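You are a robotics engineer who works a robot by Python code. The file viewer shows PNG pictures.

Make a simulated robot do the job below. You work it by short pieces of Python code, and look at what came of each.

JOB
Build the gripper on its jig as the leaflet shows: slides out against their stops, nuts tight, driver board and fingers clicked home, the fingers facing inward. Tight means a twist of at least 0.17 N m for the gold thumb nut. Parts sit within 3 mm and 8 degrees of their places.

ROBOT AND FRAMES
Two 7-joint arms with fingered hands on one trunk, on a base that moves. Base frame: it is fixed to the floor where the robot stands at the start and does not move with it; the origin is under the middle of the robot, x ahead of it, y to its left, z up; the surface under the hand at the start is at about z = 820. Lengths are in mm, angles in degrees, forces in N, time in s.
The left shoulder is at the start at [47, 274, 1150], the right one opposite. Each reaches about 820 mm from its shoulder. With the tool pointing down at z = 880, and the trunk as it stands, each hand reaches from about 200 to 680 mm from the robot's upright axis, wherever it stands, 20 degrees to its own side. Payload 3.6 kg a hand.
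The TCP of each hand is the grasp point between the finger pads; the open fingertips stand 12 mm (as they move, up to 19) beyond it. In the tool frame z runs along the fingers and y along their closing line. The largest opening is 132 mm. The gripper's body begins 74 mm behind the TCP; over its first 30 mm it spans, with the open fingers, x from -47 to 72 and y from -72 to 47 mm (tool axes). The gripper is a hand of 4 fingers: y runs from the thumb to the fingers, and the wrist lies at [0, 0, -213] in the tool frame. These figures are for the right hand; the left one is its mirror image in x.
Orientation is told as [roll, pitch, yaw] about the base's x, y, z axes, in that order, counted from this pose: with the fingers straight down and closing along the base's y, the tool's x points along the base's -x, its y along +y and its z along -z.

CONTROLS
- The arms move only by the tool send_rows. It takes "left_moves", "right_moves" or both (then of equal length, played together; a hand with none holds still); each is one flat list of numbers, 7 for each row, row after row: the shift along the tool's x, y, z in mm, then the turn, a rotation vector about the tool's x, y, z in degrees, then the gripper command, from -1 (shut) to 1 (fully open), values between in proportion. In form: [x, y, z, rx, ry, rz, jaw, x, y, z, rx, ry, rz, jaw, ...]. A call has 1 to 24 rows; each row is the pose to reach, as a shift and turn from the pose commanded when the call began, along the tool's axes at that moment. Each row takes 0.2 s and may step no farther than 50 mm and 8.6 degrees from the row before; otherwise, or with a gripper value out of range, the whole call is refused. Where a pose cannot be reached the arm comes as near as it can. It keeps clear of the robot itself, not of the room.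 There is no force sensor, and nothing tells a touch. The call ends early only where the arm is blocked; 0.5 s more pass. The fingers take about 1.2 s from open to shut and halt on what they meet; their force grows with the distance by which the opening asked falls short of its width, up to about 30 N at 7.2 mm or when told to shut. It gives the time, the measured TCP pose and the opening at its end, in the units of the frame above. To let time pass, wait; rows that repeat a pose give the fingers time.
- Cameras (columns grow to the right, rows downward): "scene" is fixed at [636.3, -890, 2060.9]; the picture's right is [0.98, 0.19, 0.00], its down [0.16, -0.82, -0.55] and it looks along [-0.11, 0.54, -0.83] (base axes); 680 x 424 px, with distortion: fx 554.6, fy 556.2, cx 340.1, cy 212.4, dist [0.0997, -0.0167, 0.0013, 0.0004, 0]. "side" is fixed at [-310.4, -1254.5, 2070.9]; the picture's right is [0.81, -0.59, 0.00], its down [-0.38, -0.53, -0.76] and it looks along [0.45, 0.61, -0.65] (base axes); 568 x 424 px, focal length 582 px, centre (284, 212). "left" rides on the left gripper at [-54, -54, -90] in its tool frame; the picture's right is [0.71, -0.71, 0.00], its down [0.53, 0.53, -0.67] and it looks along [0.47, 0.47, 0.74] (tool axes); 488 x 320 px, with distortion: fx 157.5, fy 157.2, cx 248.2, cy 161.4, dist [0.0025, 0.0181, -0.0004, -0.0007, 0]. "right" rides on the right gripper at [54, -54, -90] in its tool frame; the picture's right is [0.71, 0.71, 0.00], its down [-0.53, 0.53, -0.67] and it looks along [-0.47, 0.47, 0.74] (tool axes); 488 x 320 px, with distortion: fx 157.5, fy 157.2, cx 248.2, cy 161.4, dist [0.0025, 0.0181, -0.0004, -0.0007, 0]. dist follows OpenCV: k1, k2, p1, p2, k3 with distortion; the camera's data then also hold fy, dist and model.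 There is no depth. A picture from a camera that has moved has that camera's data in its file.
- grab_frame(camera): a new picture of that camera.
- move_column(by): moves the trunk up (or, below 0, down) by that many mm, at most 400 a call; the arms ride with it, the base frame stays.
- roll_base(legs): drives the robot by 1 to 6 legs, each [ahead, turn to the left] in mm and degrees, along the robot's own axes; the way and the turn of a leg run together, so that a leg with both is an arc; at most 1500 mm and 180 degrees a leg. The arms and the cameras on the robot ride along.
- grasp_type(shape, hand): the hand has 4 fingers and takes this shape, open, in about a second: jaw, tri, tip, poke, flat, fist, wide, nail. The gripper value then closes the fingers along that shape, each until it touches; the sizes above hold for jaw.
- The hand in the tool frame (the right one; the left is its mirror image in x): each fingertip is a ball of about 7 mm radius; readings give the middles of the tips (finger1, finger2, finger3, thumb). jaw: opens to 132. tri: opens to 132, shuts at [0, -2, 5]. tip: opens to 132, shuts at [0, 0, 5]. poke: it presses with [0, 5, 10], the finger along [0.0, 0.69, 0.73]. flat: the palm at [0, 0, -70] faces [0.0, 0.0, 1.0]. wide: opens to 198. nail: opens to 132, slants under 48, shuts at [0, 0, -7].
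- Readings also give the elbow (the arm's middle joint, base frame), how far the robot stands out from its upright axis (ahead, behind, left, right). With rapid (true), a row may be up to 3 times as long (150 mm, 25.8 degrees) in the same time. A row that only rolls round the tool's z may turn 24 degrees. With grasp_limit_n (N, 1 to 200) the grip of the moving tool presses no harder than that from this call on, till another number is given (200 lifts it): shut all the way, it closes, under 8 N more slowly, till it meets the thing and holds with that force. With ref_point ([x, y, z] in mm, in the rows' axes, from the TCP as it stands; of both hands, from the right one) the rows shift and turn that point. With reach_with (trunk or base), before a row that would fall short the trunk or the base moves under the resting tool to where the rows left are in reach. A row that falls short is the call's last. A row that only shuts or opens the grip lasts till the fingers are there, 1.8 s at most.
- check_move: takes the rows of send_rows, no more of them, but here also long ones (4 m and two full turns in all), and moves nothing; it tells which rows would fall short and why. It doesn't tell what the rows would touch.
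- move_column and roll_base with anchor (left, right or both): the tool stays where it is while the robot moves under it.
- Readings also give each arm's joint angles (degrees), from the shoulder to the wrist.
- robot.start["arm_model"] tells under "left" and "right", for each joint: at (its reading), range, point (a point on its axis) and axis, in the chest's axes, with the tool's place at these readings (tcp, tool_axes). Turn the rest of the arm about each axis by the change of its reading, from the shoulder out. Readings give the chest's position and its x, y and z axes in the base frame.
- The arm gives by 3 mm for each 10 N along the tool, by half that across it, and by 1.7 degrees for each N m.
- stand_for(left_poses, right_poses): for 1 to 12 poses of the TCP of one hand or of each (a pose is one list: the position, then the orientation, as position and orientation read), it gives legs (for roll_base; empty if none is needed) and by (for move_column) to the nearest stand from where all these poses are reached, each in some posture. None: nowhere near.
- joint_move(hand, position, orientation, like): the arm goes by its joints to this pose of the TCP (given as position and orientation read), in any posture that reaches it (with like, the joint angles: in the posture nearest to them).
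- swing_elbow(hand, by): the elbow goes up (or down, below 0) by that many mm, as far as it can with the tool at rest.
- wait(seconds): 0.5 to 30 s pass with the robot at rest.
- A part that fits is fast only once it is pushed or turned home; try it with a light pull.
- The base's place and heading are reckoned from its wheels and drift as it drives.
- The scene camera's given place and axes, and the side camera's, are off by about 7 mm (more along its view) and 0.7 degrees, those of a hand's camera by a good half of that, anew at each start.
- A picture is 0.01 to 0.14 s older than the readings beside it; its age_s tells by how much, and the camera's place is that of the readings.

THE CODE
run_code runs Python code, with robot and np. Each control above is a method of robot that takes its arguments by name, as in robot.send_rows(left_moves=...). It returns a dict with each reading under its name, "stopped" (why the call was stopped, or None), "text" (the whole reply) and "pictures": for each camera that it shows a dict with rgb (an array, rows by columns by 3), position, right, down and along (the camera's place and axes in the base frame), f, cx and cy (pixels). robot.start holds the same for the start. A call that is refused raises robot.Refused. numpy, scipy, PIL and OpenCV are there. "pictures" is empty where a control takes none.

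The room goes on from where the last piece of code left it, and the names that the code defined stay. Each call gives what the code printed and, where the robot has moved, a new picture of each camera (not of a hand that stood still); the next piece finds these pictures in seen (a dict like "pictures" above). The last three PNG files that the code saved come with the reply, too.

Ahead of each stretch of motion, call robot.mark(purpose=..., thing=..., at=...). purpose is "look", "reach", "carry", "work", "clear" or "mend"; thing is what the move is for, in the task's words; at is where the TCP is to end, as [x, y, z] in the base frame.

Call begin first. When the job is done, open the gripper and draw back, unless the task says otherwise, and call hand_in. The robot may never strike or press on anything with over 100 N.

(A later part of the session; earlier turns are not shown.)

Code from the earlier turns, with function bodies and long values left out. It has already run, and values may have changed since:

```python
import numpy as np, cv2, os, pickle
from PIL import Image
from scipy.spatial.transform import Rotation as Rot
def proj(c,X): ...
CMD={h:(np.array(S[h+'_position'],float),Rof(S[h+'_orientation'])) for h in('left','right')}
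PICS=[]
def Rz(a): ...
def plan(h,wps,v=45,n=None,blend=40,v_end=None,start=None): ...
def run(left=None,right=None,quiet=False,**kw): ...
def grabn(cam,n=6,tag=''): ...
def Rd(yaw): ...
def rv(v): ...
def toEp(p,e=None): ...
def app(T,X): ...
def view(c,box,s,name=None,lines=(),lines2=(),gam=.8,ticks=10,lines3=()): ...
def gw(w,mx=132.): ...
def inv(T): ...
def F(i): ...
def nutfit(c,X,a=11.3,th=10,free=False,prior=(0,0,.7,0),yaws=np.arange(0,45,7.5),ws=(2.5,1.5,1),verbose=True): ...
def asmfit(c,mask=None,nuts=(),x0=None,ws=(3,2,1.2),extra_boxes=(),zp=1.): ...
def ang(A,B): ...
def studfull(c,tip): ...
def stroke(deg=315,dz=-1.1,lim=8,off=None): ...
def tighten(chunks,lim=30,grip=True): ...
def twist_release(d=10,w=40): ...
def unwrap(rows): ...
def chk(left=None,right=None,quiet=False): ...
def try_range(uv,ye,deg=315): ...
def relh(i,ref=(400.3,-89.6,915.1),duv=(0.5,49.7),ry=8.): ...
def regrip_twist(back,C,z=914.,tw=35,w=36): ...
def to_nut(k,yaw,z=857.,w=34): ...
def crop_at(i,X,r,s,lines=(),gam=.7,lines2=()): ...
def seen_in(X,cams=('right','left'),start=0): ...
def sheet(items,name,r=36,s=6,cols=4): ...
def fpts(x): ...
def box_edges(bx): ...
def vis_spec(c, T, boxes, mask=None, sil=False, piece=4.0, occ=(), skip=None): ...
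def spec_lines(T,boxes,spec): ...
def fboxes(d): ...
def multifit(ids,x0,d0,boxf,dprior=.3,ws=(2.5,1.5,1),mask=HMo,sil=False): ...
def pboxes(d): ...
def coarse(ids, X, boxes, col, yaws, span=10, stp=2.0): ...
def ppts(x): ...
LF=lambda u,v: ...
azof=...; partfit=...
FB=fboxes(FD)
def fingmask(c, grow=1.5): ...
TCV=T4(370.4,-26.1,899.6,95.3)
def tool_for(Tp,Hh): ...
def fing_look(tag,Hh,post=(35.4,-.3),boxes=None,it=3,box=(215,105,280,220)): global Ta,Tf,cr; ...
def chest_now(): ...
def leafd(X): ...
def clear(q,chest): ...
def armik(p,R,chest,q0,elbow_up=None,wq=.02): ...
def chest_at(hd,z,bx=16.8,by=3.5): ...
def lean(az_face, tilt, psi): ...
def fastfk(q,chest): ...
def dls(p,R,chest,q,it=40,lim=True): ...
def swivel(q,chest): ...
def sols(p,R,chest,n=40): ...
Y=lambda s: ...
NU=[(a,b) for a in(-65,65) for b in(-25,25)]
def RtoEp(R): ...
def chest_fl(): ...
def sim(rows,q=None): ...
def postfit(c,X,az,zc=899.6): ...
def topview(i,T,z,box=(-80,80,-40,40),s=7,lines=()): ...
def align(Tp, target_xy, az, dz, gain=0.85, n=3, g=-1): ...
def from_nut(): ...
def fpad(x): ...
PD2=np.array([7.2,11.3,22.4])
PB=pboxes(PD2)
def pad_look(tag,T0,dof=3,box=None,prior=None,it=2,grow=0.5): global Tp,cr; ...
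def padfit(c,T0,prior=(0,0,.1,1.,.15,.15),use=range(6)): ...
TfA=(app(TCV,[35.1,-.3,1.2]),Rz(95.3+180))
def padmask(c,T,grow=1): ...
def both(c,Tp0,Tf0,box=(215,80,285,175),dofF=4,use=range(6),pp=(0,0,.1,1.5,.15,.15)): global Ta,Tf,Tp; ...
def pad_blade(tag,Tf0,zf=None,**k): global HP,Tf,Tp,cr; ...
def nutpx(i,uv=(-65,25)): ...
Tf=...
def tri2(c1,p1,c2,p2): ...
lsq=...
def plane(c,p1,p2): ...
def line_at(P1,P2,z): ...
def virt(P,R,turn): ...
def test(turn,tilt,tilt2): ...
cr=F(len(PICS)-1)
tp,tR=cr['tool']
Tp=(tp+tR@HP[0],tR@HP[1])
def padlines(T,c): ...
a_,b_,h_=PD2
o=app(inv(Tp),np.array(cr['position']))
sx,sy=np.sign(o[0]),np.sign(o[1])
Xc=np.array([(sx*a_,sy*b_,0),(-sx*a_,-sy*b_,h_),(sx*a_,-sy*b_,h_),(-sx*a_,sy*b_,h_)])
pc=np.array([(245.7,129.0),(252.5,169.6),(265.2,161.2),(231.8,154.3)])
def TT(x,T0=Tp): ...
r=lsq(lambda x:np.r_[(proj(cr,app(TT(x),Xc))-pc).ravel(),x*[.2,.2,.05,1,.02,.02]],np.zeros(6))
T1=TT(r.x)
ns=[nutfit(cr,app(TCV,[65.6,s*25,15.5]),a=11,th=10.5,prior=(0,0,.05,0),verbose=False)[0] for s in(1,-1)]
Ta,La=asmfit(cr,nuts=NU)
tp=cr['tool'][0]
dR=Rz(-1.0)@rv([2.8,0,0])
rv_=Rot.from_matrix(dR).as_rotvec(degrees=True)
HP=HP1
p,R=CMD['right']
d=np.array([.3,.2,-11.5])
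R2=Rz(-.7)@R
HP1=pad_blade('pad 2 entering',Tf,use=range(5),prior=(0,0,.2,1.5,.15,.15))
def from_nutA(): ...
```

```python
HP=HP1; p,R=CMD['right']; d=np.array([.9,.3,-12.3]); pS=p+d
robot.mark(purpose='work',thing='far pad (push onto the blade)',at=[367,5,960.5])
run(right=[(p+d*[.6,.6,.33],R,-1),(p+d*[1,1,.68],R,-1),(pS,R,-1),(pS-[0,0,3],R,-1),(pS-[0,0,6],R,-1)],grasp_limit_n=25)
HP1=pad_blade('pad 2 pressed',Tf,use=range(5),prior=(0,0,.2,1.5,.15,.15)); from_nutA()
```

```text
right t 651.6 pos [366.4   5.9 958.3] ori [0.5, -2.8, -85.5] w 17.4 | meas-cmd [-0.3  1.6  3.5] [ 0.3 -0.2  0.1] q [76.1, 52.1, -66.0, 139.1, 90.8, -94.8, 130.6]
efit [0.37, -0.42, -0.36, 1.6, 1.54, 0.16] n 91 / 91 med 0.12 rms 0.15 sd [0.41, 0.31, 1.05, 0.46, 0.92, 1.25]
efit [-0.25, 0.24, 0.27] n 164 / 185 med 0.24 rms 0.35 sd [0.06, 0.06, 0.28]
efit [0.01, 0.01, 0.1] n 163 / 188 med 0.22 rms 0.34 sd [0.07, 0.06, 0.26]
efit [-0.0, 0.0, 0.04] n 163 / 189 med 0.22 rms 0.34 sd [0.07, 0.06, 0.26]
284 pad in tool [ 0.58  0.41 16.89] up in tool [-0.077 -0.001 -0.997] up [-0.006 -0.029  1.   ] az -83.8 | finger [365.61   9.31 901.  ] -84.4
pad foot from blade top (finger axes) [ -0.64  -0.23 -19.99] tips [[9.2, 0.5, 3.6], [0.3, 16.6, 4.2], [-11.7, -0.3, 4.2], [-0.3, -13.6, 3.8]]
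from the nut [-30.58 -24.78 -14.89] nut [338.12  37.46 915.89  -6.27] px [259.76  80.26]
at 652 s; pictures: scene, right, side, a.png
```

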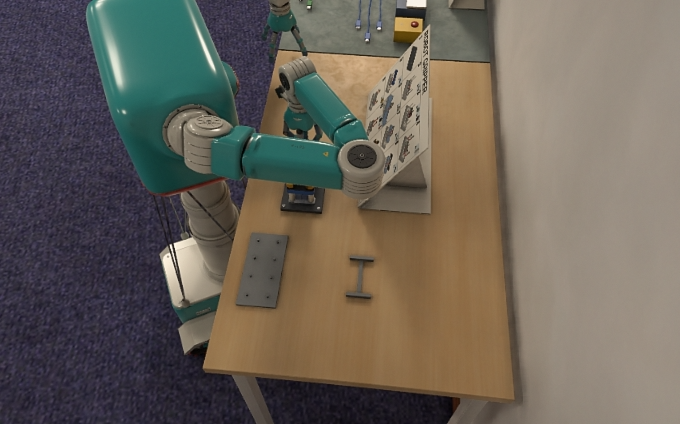

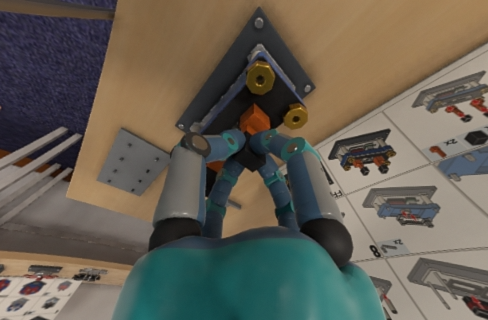

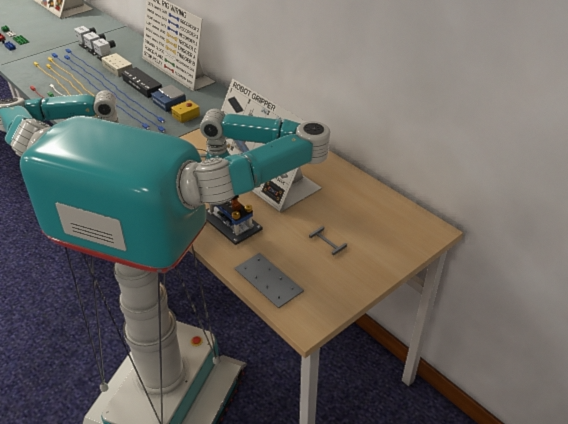

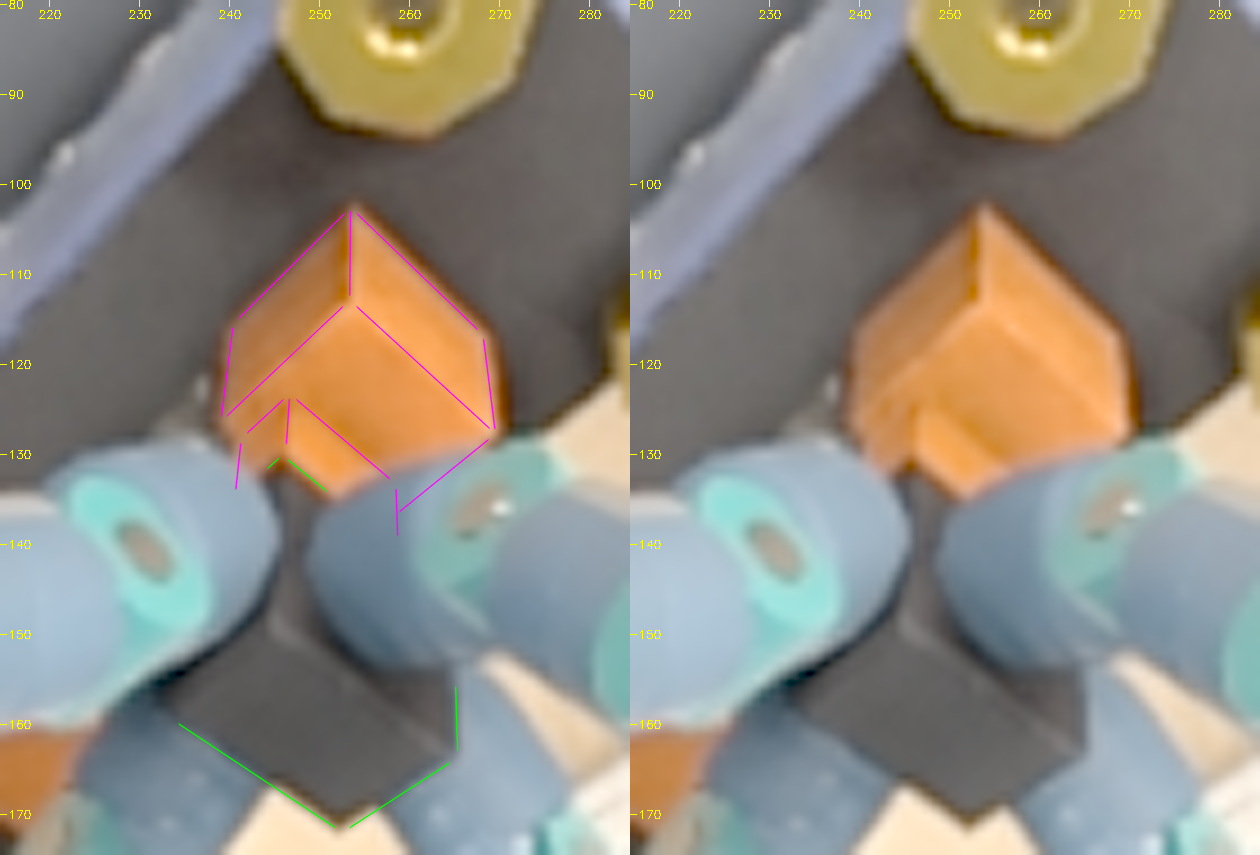

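```python
HP=HP1; p,R=CMD['right']; uo=Rz(95.5)@[1,0,0]
robot.mark(purpose='work',thing='far pad home and left slide out to its stop',at=[366.3,7,958.5])
run(right=[(p+[0,0,-2.5],R,-1),(p+[0,0,-2.8],R,-1),(p+[0,0,1]+uo*1.6,R,-1),(p+[0,0,3]+uo*3.0,R,-1)])
HP1=pad_blade('slide A out',Tf,use=range(5),prior=(0,0,.2,1.5,.15,.15)); from_nutA()
```

```text
right t 652.7 pos [365.4   7.3 958.8] ori [0.3, -3.1, -85.6] w 17.6 | meas-cmd [-1.   0.1  1. ] [ 0. -0.  0.] q [76.4, 51.6, -66.1, 138.5, 91.2, -95.1, 130.5]
efit [-0.21, 0.05, -0.34, 0.08, -0.86, 0.48] n 91 / 91 med 0.11 rms 0.16 sd [0.23, 0.17, 1.02, 0.24, 0.81, 1.22]
efit [0.04, 1.06, -0.53] n 169 / 184 med 0.2 rms 0.34 sd [0.06, 0.06, 0.32]
efit [0.02, -0.02, -0.16] n 167 / 188 med 0.23 rms 0.33 sd [0.06, 0.06, 0.27]
efit [0.01, -0.0, -0.04] n 167 / 188 med 0.23 rms 0.33 sd [0.06, 0.05, 0.26]
285 pad in tool [ 0.4   0.06 16.82] up in tool [-0.062  0.009 -0.998] up [ 0.004 -0.008  1.   ] az -84.2 | finger [365.68  10.34 901.  ] -85.1
pad foot from blade top (finger axes) [ -1.19  -0.5  -19.6 ] tips [[9.2, 0.5, 3.6], [0.3, 16.6, 4.2], [-11.7, -0.3, 4.2], [-0.3, -13.6, 3.8]]
from the nut [-30.3  -25.26 -15.5 ] nut [337.73  38.18 916.5   -5.88] px [258.58  80.85]
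at 653 s; pictures: scene, side, a.png
```

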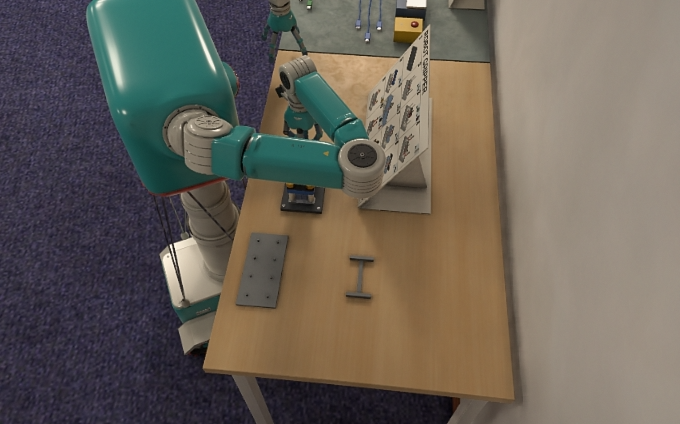

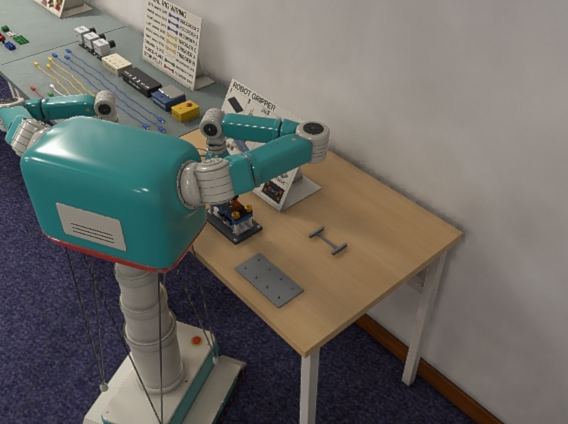

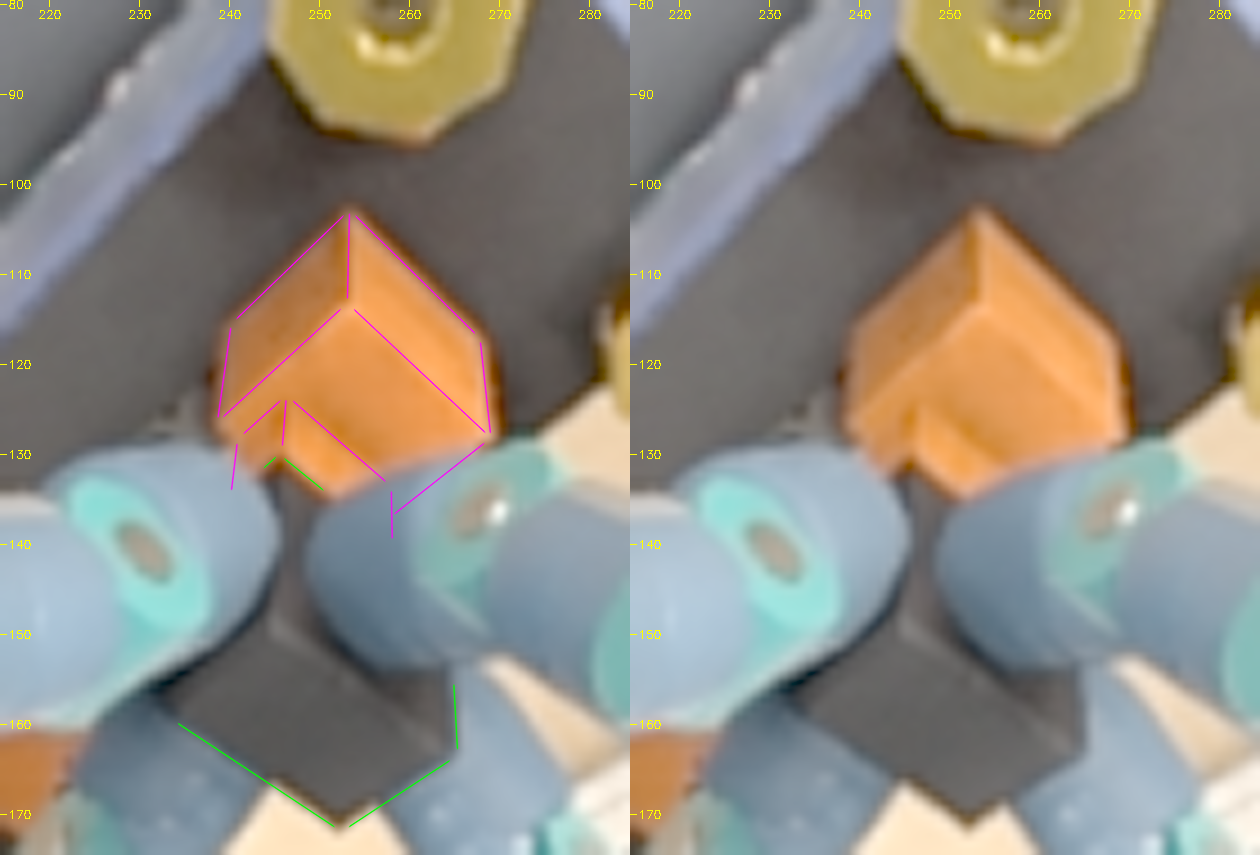

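```python
robot.mark(purpose='clear',thing='far pad',at=[365.5,7,959])
p,R=CMD['right']; run(right=[(p,R,gw(40))])
cr=grabn('right',10,'pad 2 released'); cr=F(len(PICS)-1); m=fingmask(cr,grow=0.)
for k in range(2): Tp,Lp=partfit(cr,Tp,PB,mask=m,dof=6,prior=np.array([0,0,.1,.5,.15,.15]),ws=(3,2,1.2),sil=True)
m=padmask(cr,Tp)
for i in range(3): Tf,Lf=partfit(cr,Tf,FB,mask=m,dof=3,prior=np.array([0,0,1.]),ws=(3,2,1.2))
print((Tf[1].T@(Tp[0]-app(Tf,[5.85,0,60.6]))).round(2),Tp[1][:,2].round(3),azof(Tp),azof(Tf)); from_nutA()
box=(205,70,295,185); a=view(cr,box,7,lines=Lp,lines2=Lf,gam=.5); b=view(cr,box,7,gam=.45); Image.fromarray(np.hstack([a,b])).save('a.png')
```

```text
right t 653.9 pos [366.    8.8 957.1] ori [0.2, -2.9, -85.6] w 40.6 | meas-cmd [-0.4  1.6 -0.7] [ 0.2  0.1 -0. ] q [76.1, 51.4, -66.4, 138.3, 90.6, -94.8, 130.5]
efit [0.75, 0.21, -0.71, 0.35, -0.05, -0.12] n 89 / 104 med 0.08 rms 0.16 sd [0.22, 0.17, 0.64, 0.34, 0.63, 0.8]
efit [-0.04, 0.06, -0.0, 0.09, -0.03, -0.13] n 89 / 104 med 0.08 rms 0.16 sd [0.22, 0.17, 0.65, 0.34, 0.63, 0.8]
efit [0.56, 0.47, -0.96] n 151 / 179 med 0.23 rms 0.37 sd [0.06, 0.07, 0.33]
efit [0.02, 0.03, 0.01] n 153 / 174 med 0.23 rms 0.39 sd [0.06, 0.07, 0.26]
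efit [-0.01, -0.0, -0.06] n 152 / 175 med 0.23 rms 0.39 sd [0.06, 0.07, 0.26]
[ -0.95  -0.28 -19.15] [-0.001 -0.007  1.   ] -84.95547102794795 -86.14944414362085
from the nut [-30.1  -25.1  -15.27] nut [338.48  38.5  916.27  38.1 ] px [256.92  83.53]
at 654 s; pictures: scene, right, side, a.png
```

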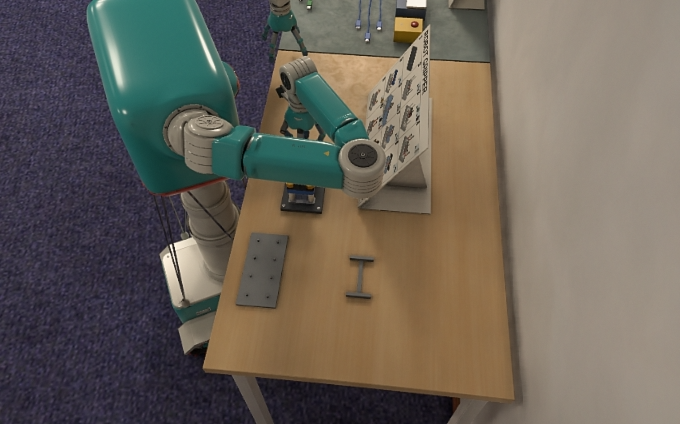

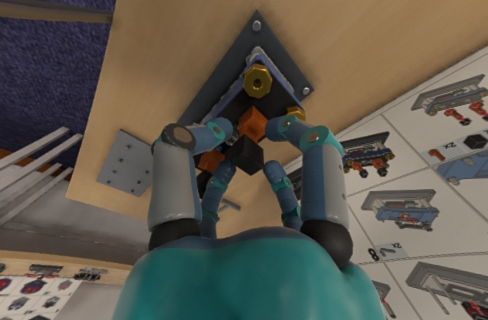

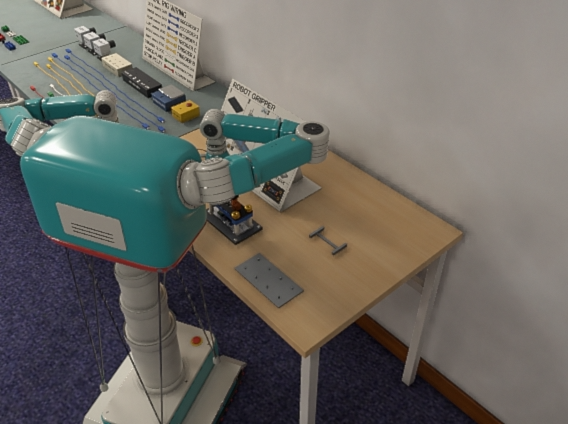

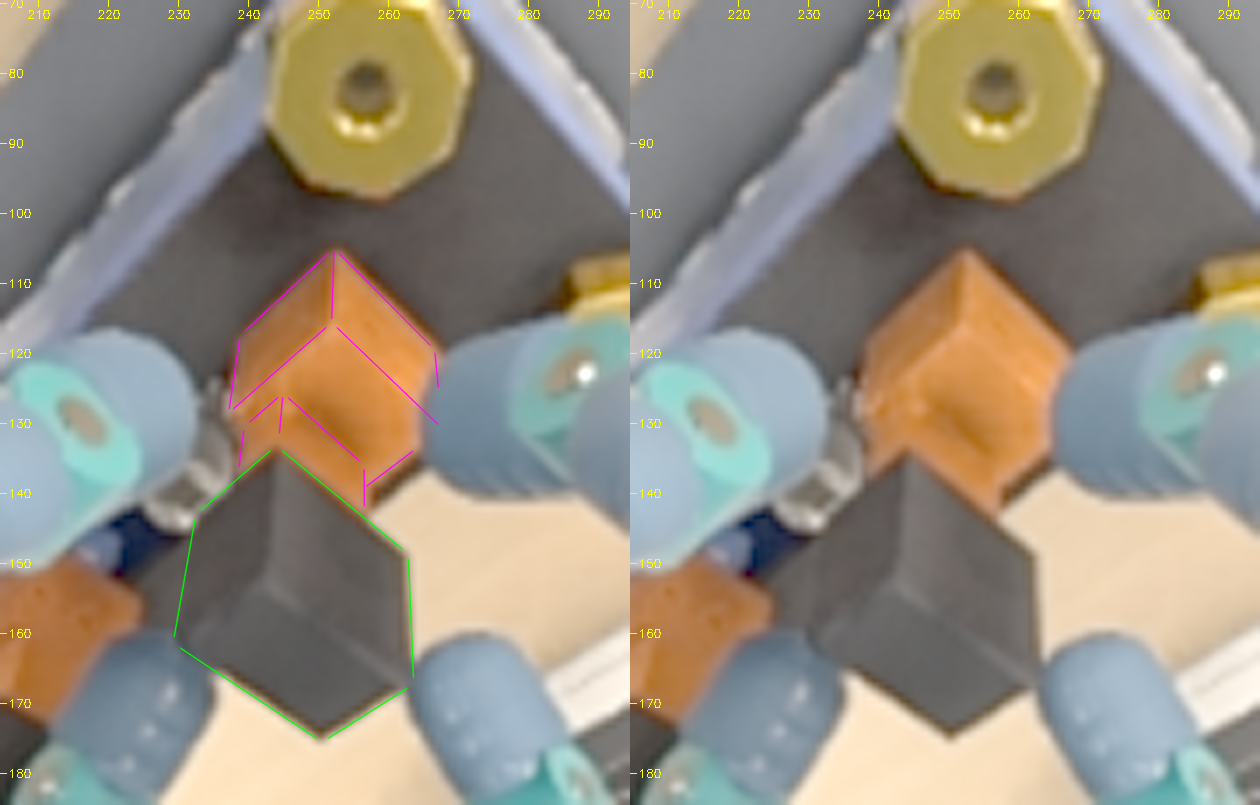

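```python
p,R=CMD['right']
rows=[(p+[0,.5,14],R,gw(42)),(p+[0,1,38],R,gw(50)),(p+[2,1,58],R,gw(95)),(p+[4,1,66],R,1)]
t=chk(right=rows)
if 'every row' in t:
    robot.mark(purpose='clear',thing='finished gripper',at=[370,8,1024])
    run(right=rows,grasp_limit_n=200)
    cr=grabn('right',12,'final above'); cr=F(len(PICS)-1)
    view(cr,(150,20,350,220),6,name='a.png',gam=.55)
```

```text
every row is in reach
right t 655.2 pos [ 371.4    8.8 1022.5] ori [0.2, -2.9, -85.6] w 109.2 | meas-cmd [ 1.   0.6 -1.3] [ 0.2  0.1 -0. ] q [83.5, 54.0, -59.0, 136.4, 103.5, -98.1, 129.4]
at 655 s; pictures: scene, right, side, a.png
```

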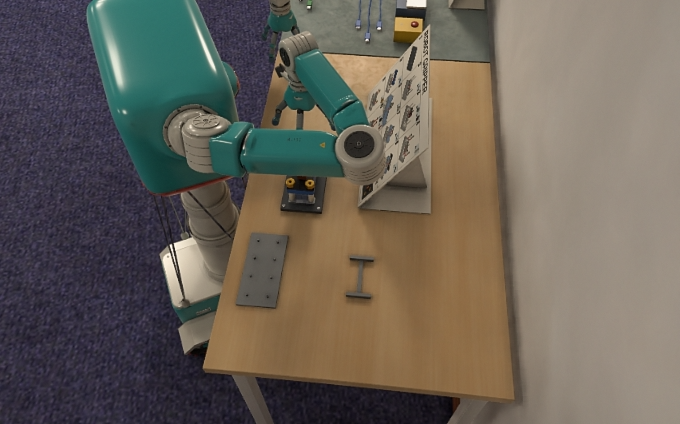

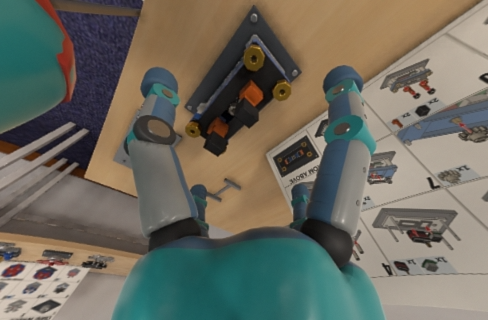

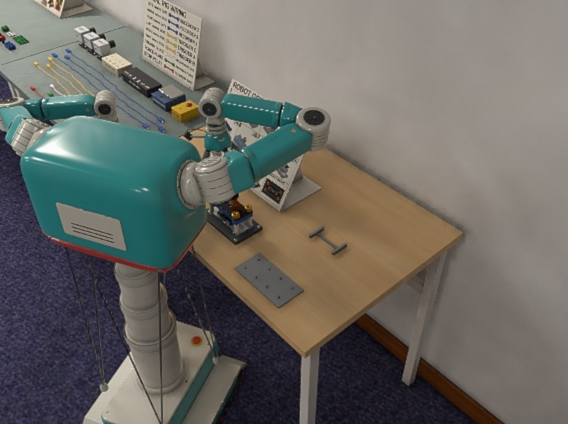

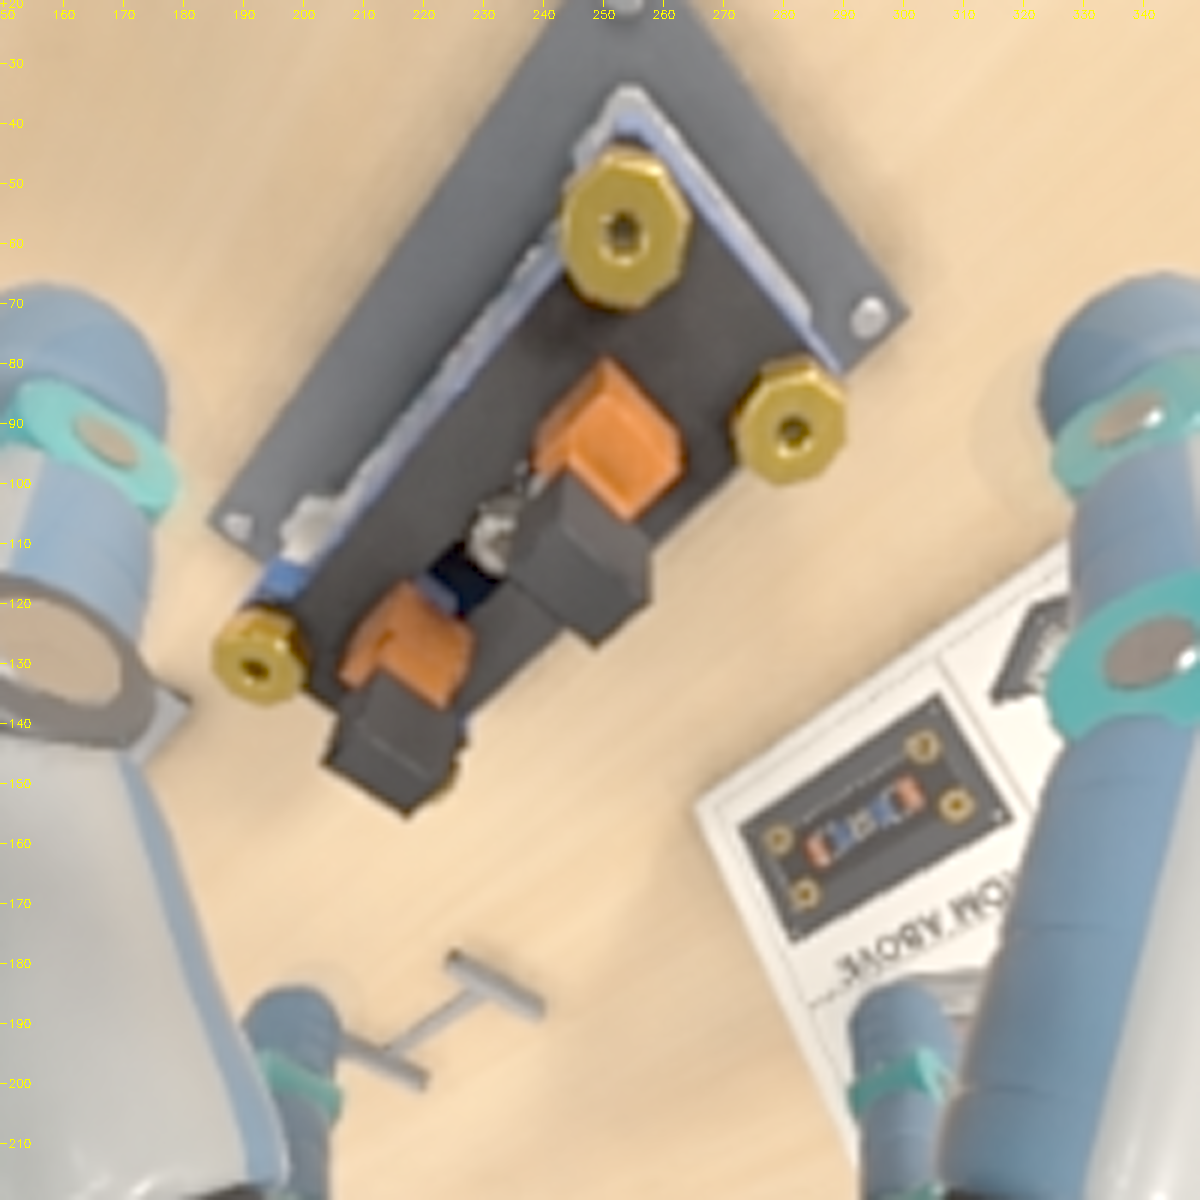

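```python
m0=np.zeros(cr['rgb'].shape[:2],bool); m0[:,:180]=1; m0[:,320:]=1; m0[178:]=1
Ta,La=asmfit(cr,mask=m0,nuts=[(65,25),(65,-25),(-65,25)])
def hullmask(c,T,g=1):
    a,b,h=PD2; q=proj(c,app(T,np.array([[sx*a,sy*b,z] for sx in(-1,1) for sy in(-1,1) for z in(0,h)]))); mm=np.zeros(c['rgb'].shape[:2],np.uint8); cv2.fillConvexPoly(mm,cv2.convexHull(np.round(q*16).astype(np.int32)),1,8,4); return cv2.dilate(mm,np.ones((2*g+1,2*g+1),np.uint8)).astype(bool)
LL=[];L2=[]
for s in(1,-1):
    T=(app(Ta,[s*35.5,0,1.4]),Ta[1]@Rz(180 if s>0 else 0)); P=(app(T,[5.85,0,60.6-19.2]),T[1])
    for k in range(2): P,lp=partfit(cr,P,PB,mask=m0,dof=3,prior=np.array([0,0,.5]),ws=(2,1.2),sil=True)
    for k in range(2): T,lf=partfit(cr,T,FB,mask=m0|hullmask(cr,P),dof=3,prior=np.array([0,0,.5]),ws=(2,1.2))
    print('side',s,'finger',app(inv(Ta),T[0]).round(2),round(azof(T)-azof(Ta),1),'pad',app(inv(Ta),P[0]).round(2),round(azof(P)-azof(Ta),1)); LL+=lf; L2+=lp
for uv in((65.6,25),(65.6,-25),(-65.6,25)):
    x,_=nutfit(cr,app(Ta,[*uv,15.6]),a=11,th=10.5,prior=(0,0,2,0),verbose=False); print('nut',app(inv(Ta),x[:3]).round(2))
view(cr,(170,0,320,170),7,name='a.png',gam=.55,lines=LL,lines2=L2,lines3=La)
```

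```text
efit [368.88, -25.72, 900.8, 95.36] n 442 / 497 med 0.28 rms 0.49 sd [0.05, 0.08, 0.27, 0.04]
efit [-0.69, 1.81, 0.24] n 101 / 104 med 0.15 rms 0.28 sd [0.09, 0.08, 0.56]
efit [-0.0, 0.06, -0.07] n 102 / 104 med 0.16 rms 0.32 sd [0.09, 0.08, 0.54]
efit [-0.33, 1.47, -0.93] n 137 / 140 med 0.13 rms 0.34 sd [0.07, 0.08, 0.42]
efit [0.04, -0.12, -0.06] n 161 / 163 med 0.18 rms 0.35 sd [0.07, 0.07, 0.38]
side 1 finger [36.88  0.16  1.4 ] -181.0 pad [31.57  0.51 42.8 ] -179.8
efit [0.04, 2.1, -0.4] n 91 / 104 med 0.22 rms 0.39 sd [0.1, 0.12, 0.7]
efit [0.05, 0.03, -0.16] n 94 / 104 med 0.23 rms 0.42 sd [0.1, 0.12, 0.65]
efit [-0.21, 0.96, 0.67] n 138 / 172 med 0.23 rms 0.46 sd [0.09, 0.16, 0.48]
efit [0.01, 0.17, -0.1] n 138 / 173 med 0.15 rms 0.38 sd [0.09, 0.15, 0.43]
side -1 finger [-34.36   0.08   1.4 ] 0.6 pad [-27.54  -0.29  42.8 ] -0.6
nut [66.17 24.95 15.52]
nut [ 66.12 -23.96  15.49]
nut [-63.95  25.51  15.52]
at 655 s; pictures: a.png
```

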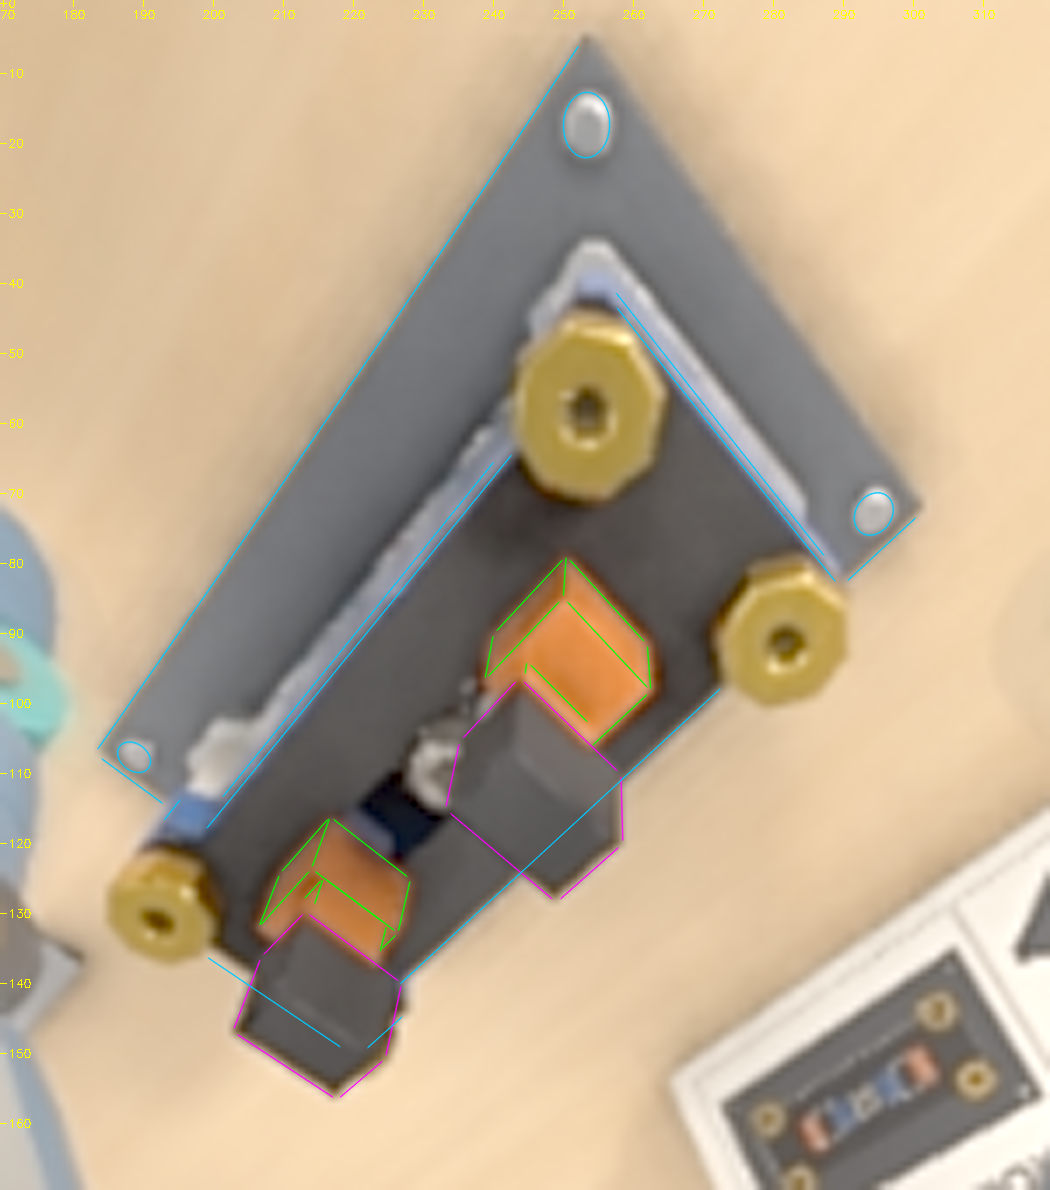

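```python
p,R=CMD['right']
rows=plan('right',[(toEp([450,-70,1035.]),RtoEp(Rd(-72)),1),(toEp([505,-250,1020.]),RtoEp(Rd(-55)),1)],v=42,blend=50)
t=chk(right=rows); out,qq=sim(rows); print([o_[2] for o_ in out])
if 'every row' in t and min(o_[2] for o_ in out)>60:
    robot.mark(purpose='clear',thing='finished gripper',at=[505,-250,1020])
    run(right=rows)
    sF=grabn('scene',10,'final'); sF=F(len(PICS)-1); dF=grabn('side',10,'final'); dF=F(len(PICS)-1)
    s0=robot.start['pictures']['scene']['rgb'] if 'scene' in robot.start.get('pictures',{}) else None
    if s0 is not None: Image.fromarray(cv2.resize(np.vstack([s0[:,180:540],sF['rgb'][:,180:540]]).reshape(2,424,360,3).transpose(1,0,2,3).reshape(424,720,3),None,fx=2.2,fy=2.2,interpolation=cv2.INTER_CUBIC)).save('a.png')
    view(sF,(265,120,345,225),9,name='b.png',gam=.6)
```

```text
every row is in reach
[175, 158, 139, 124, 120, 127, 142, 156, 164]
right t 657.7 pos [ 503.  -249.3 1017.5] ori [0.2, 0.1, -54.7] w 130.7 | meas-cmd [-2.9 -0.5 -2.5] [ 0.2 -0.1  0.1] q [55.3, 125.9, -57.6, 135.6, 111.6, -72.3, 24.2]
at 658 s; pictures: scene, right, side, a.png, b.png
```

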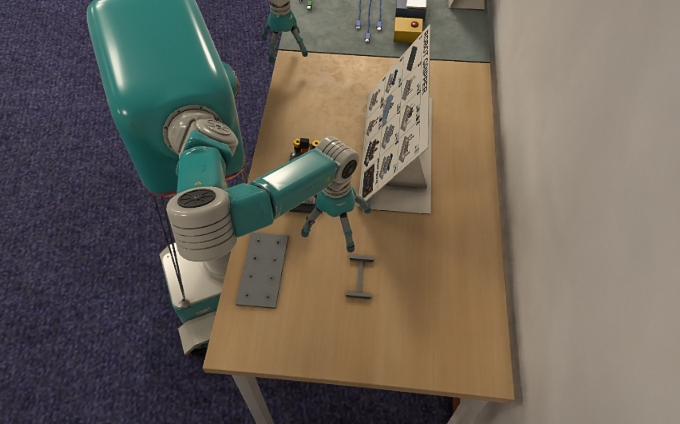

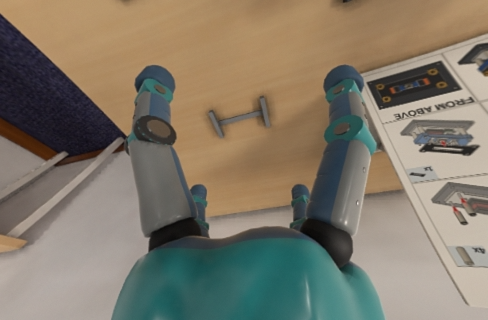

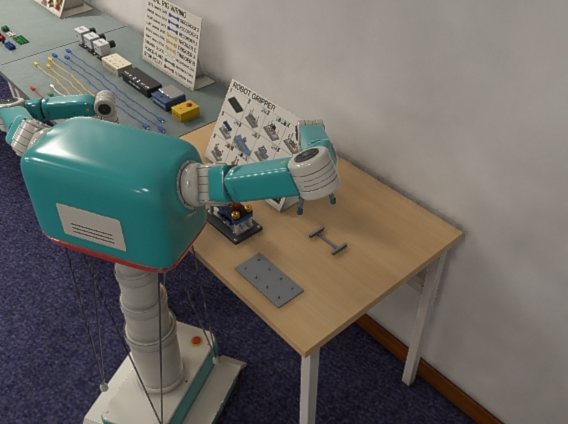

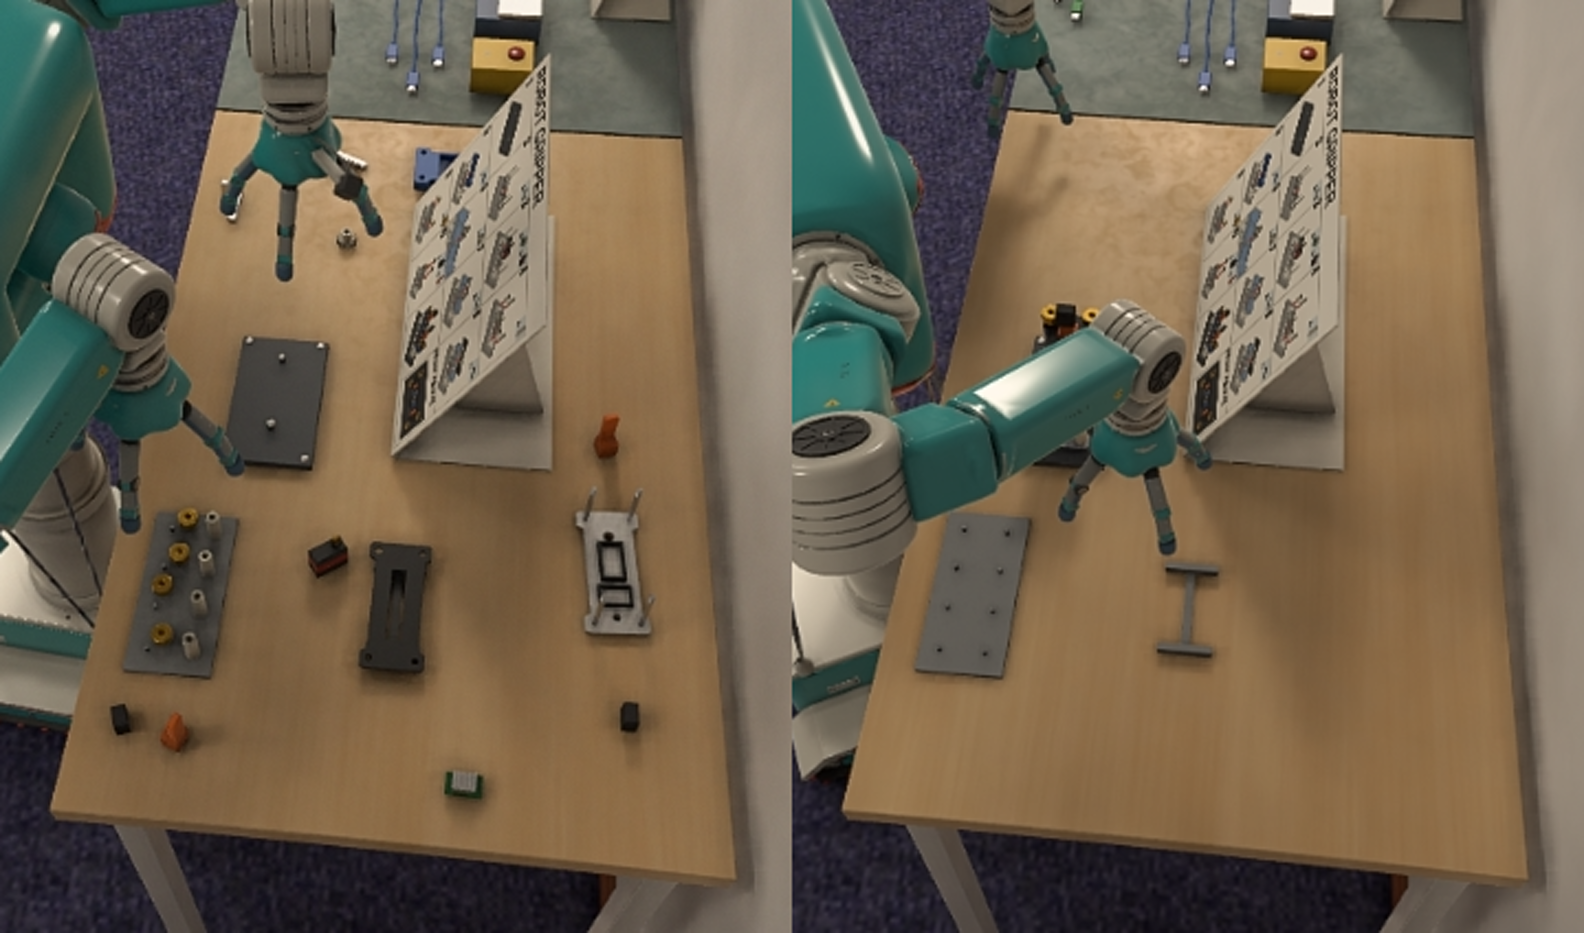

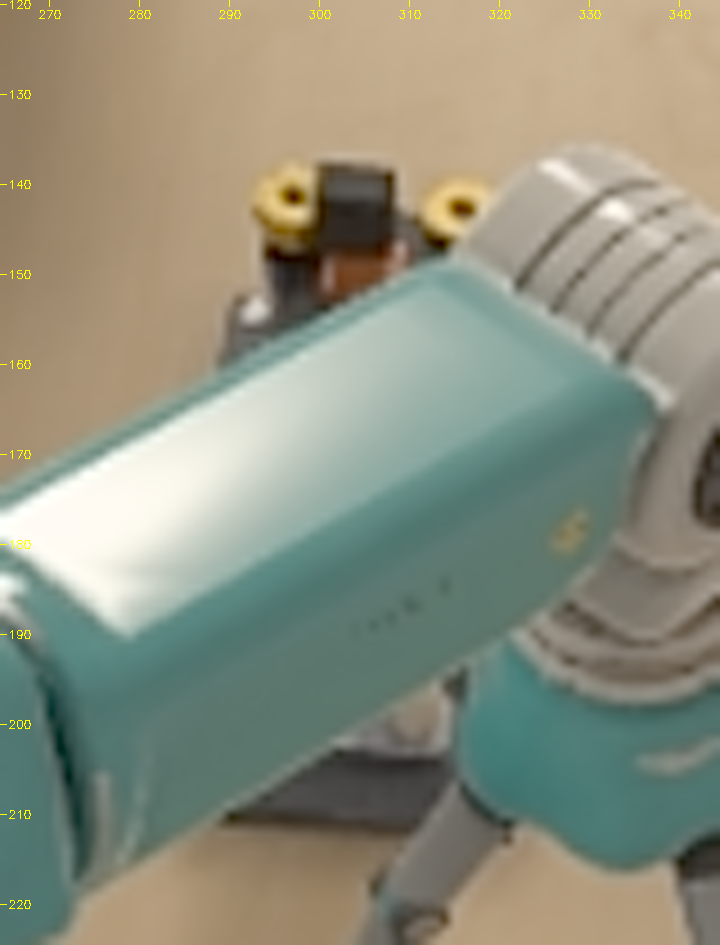

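Request:
hand_in()

```text
Handed in.
```

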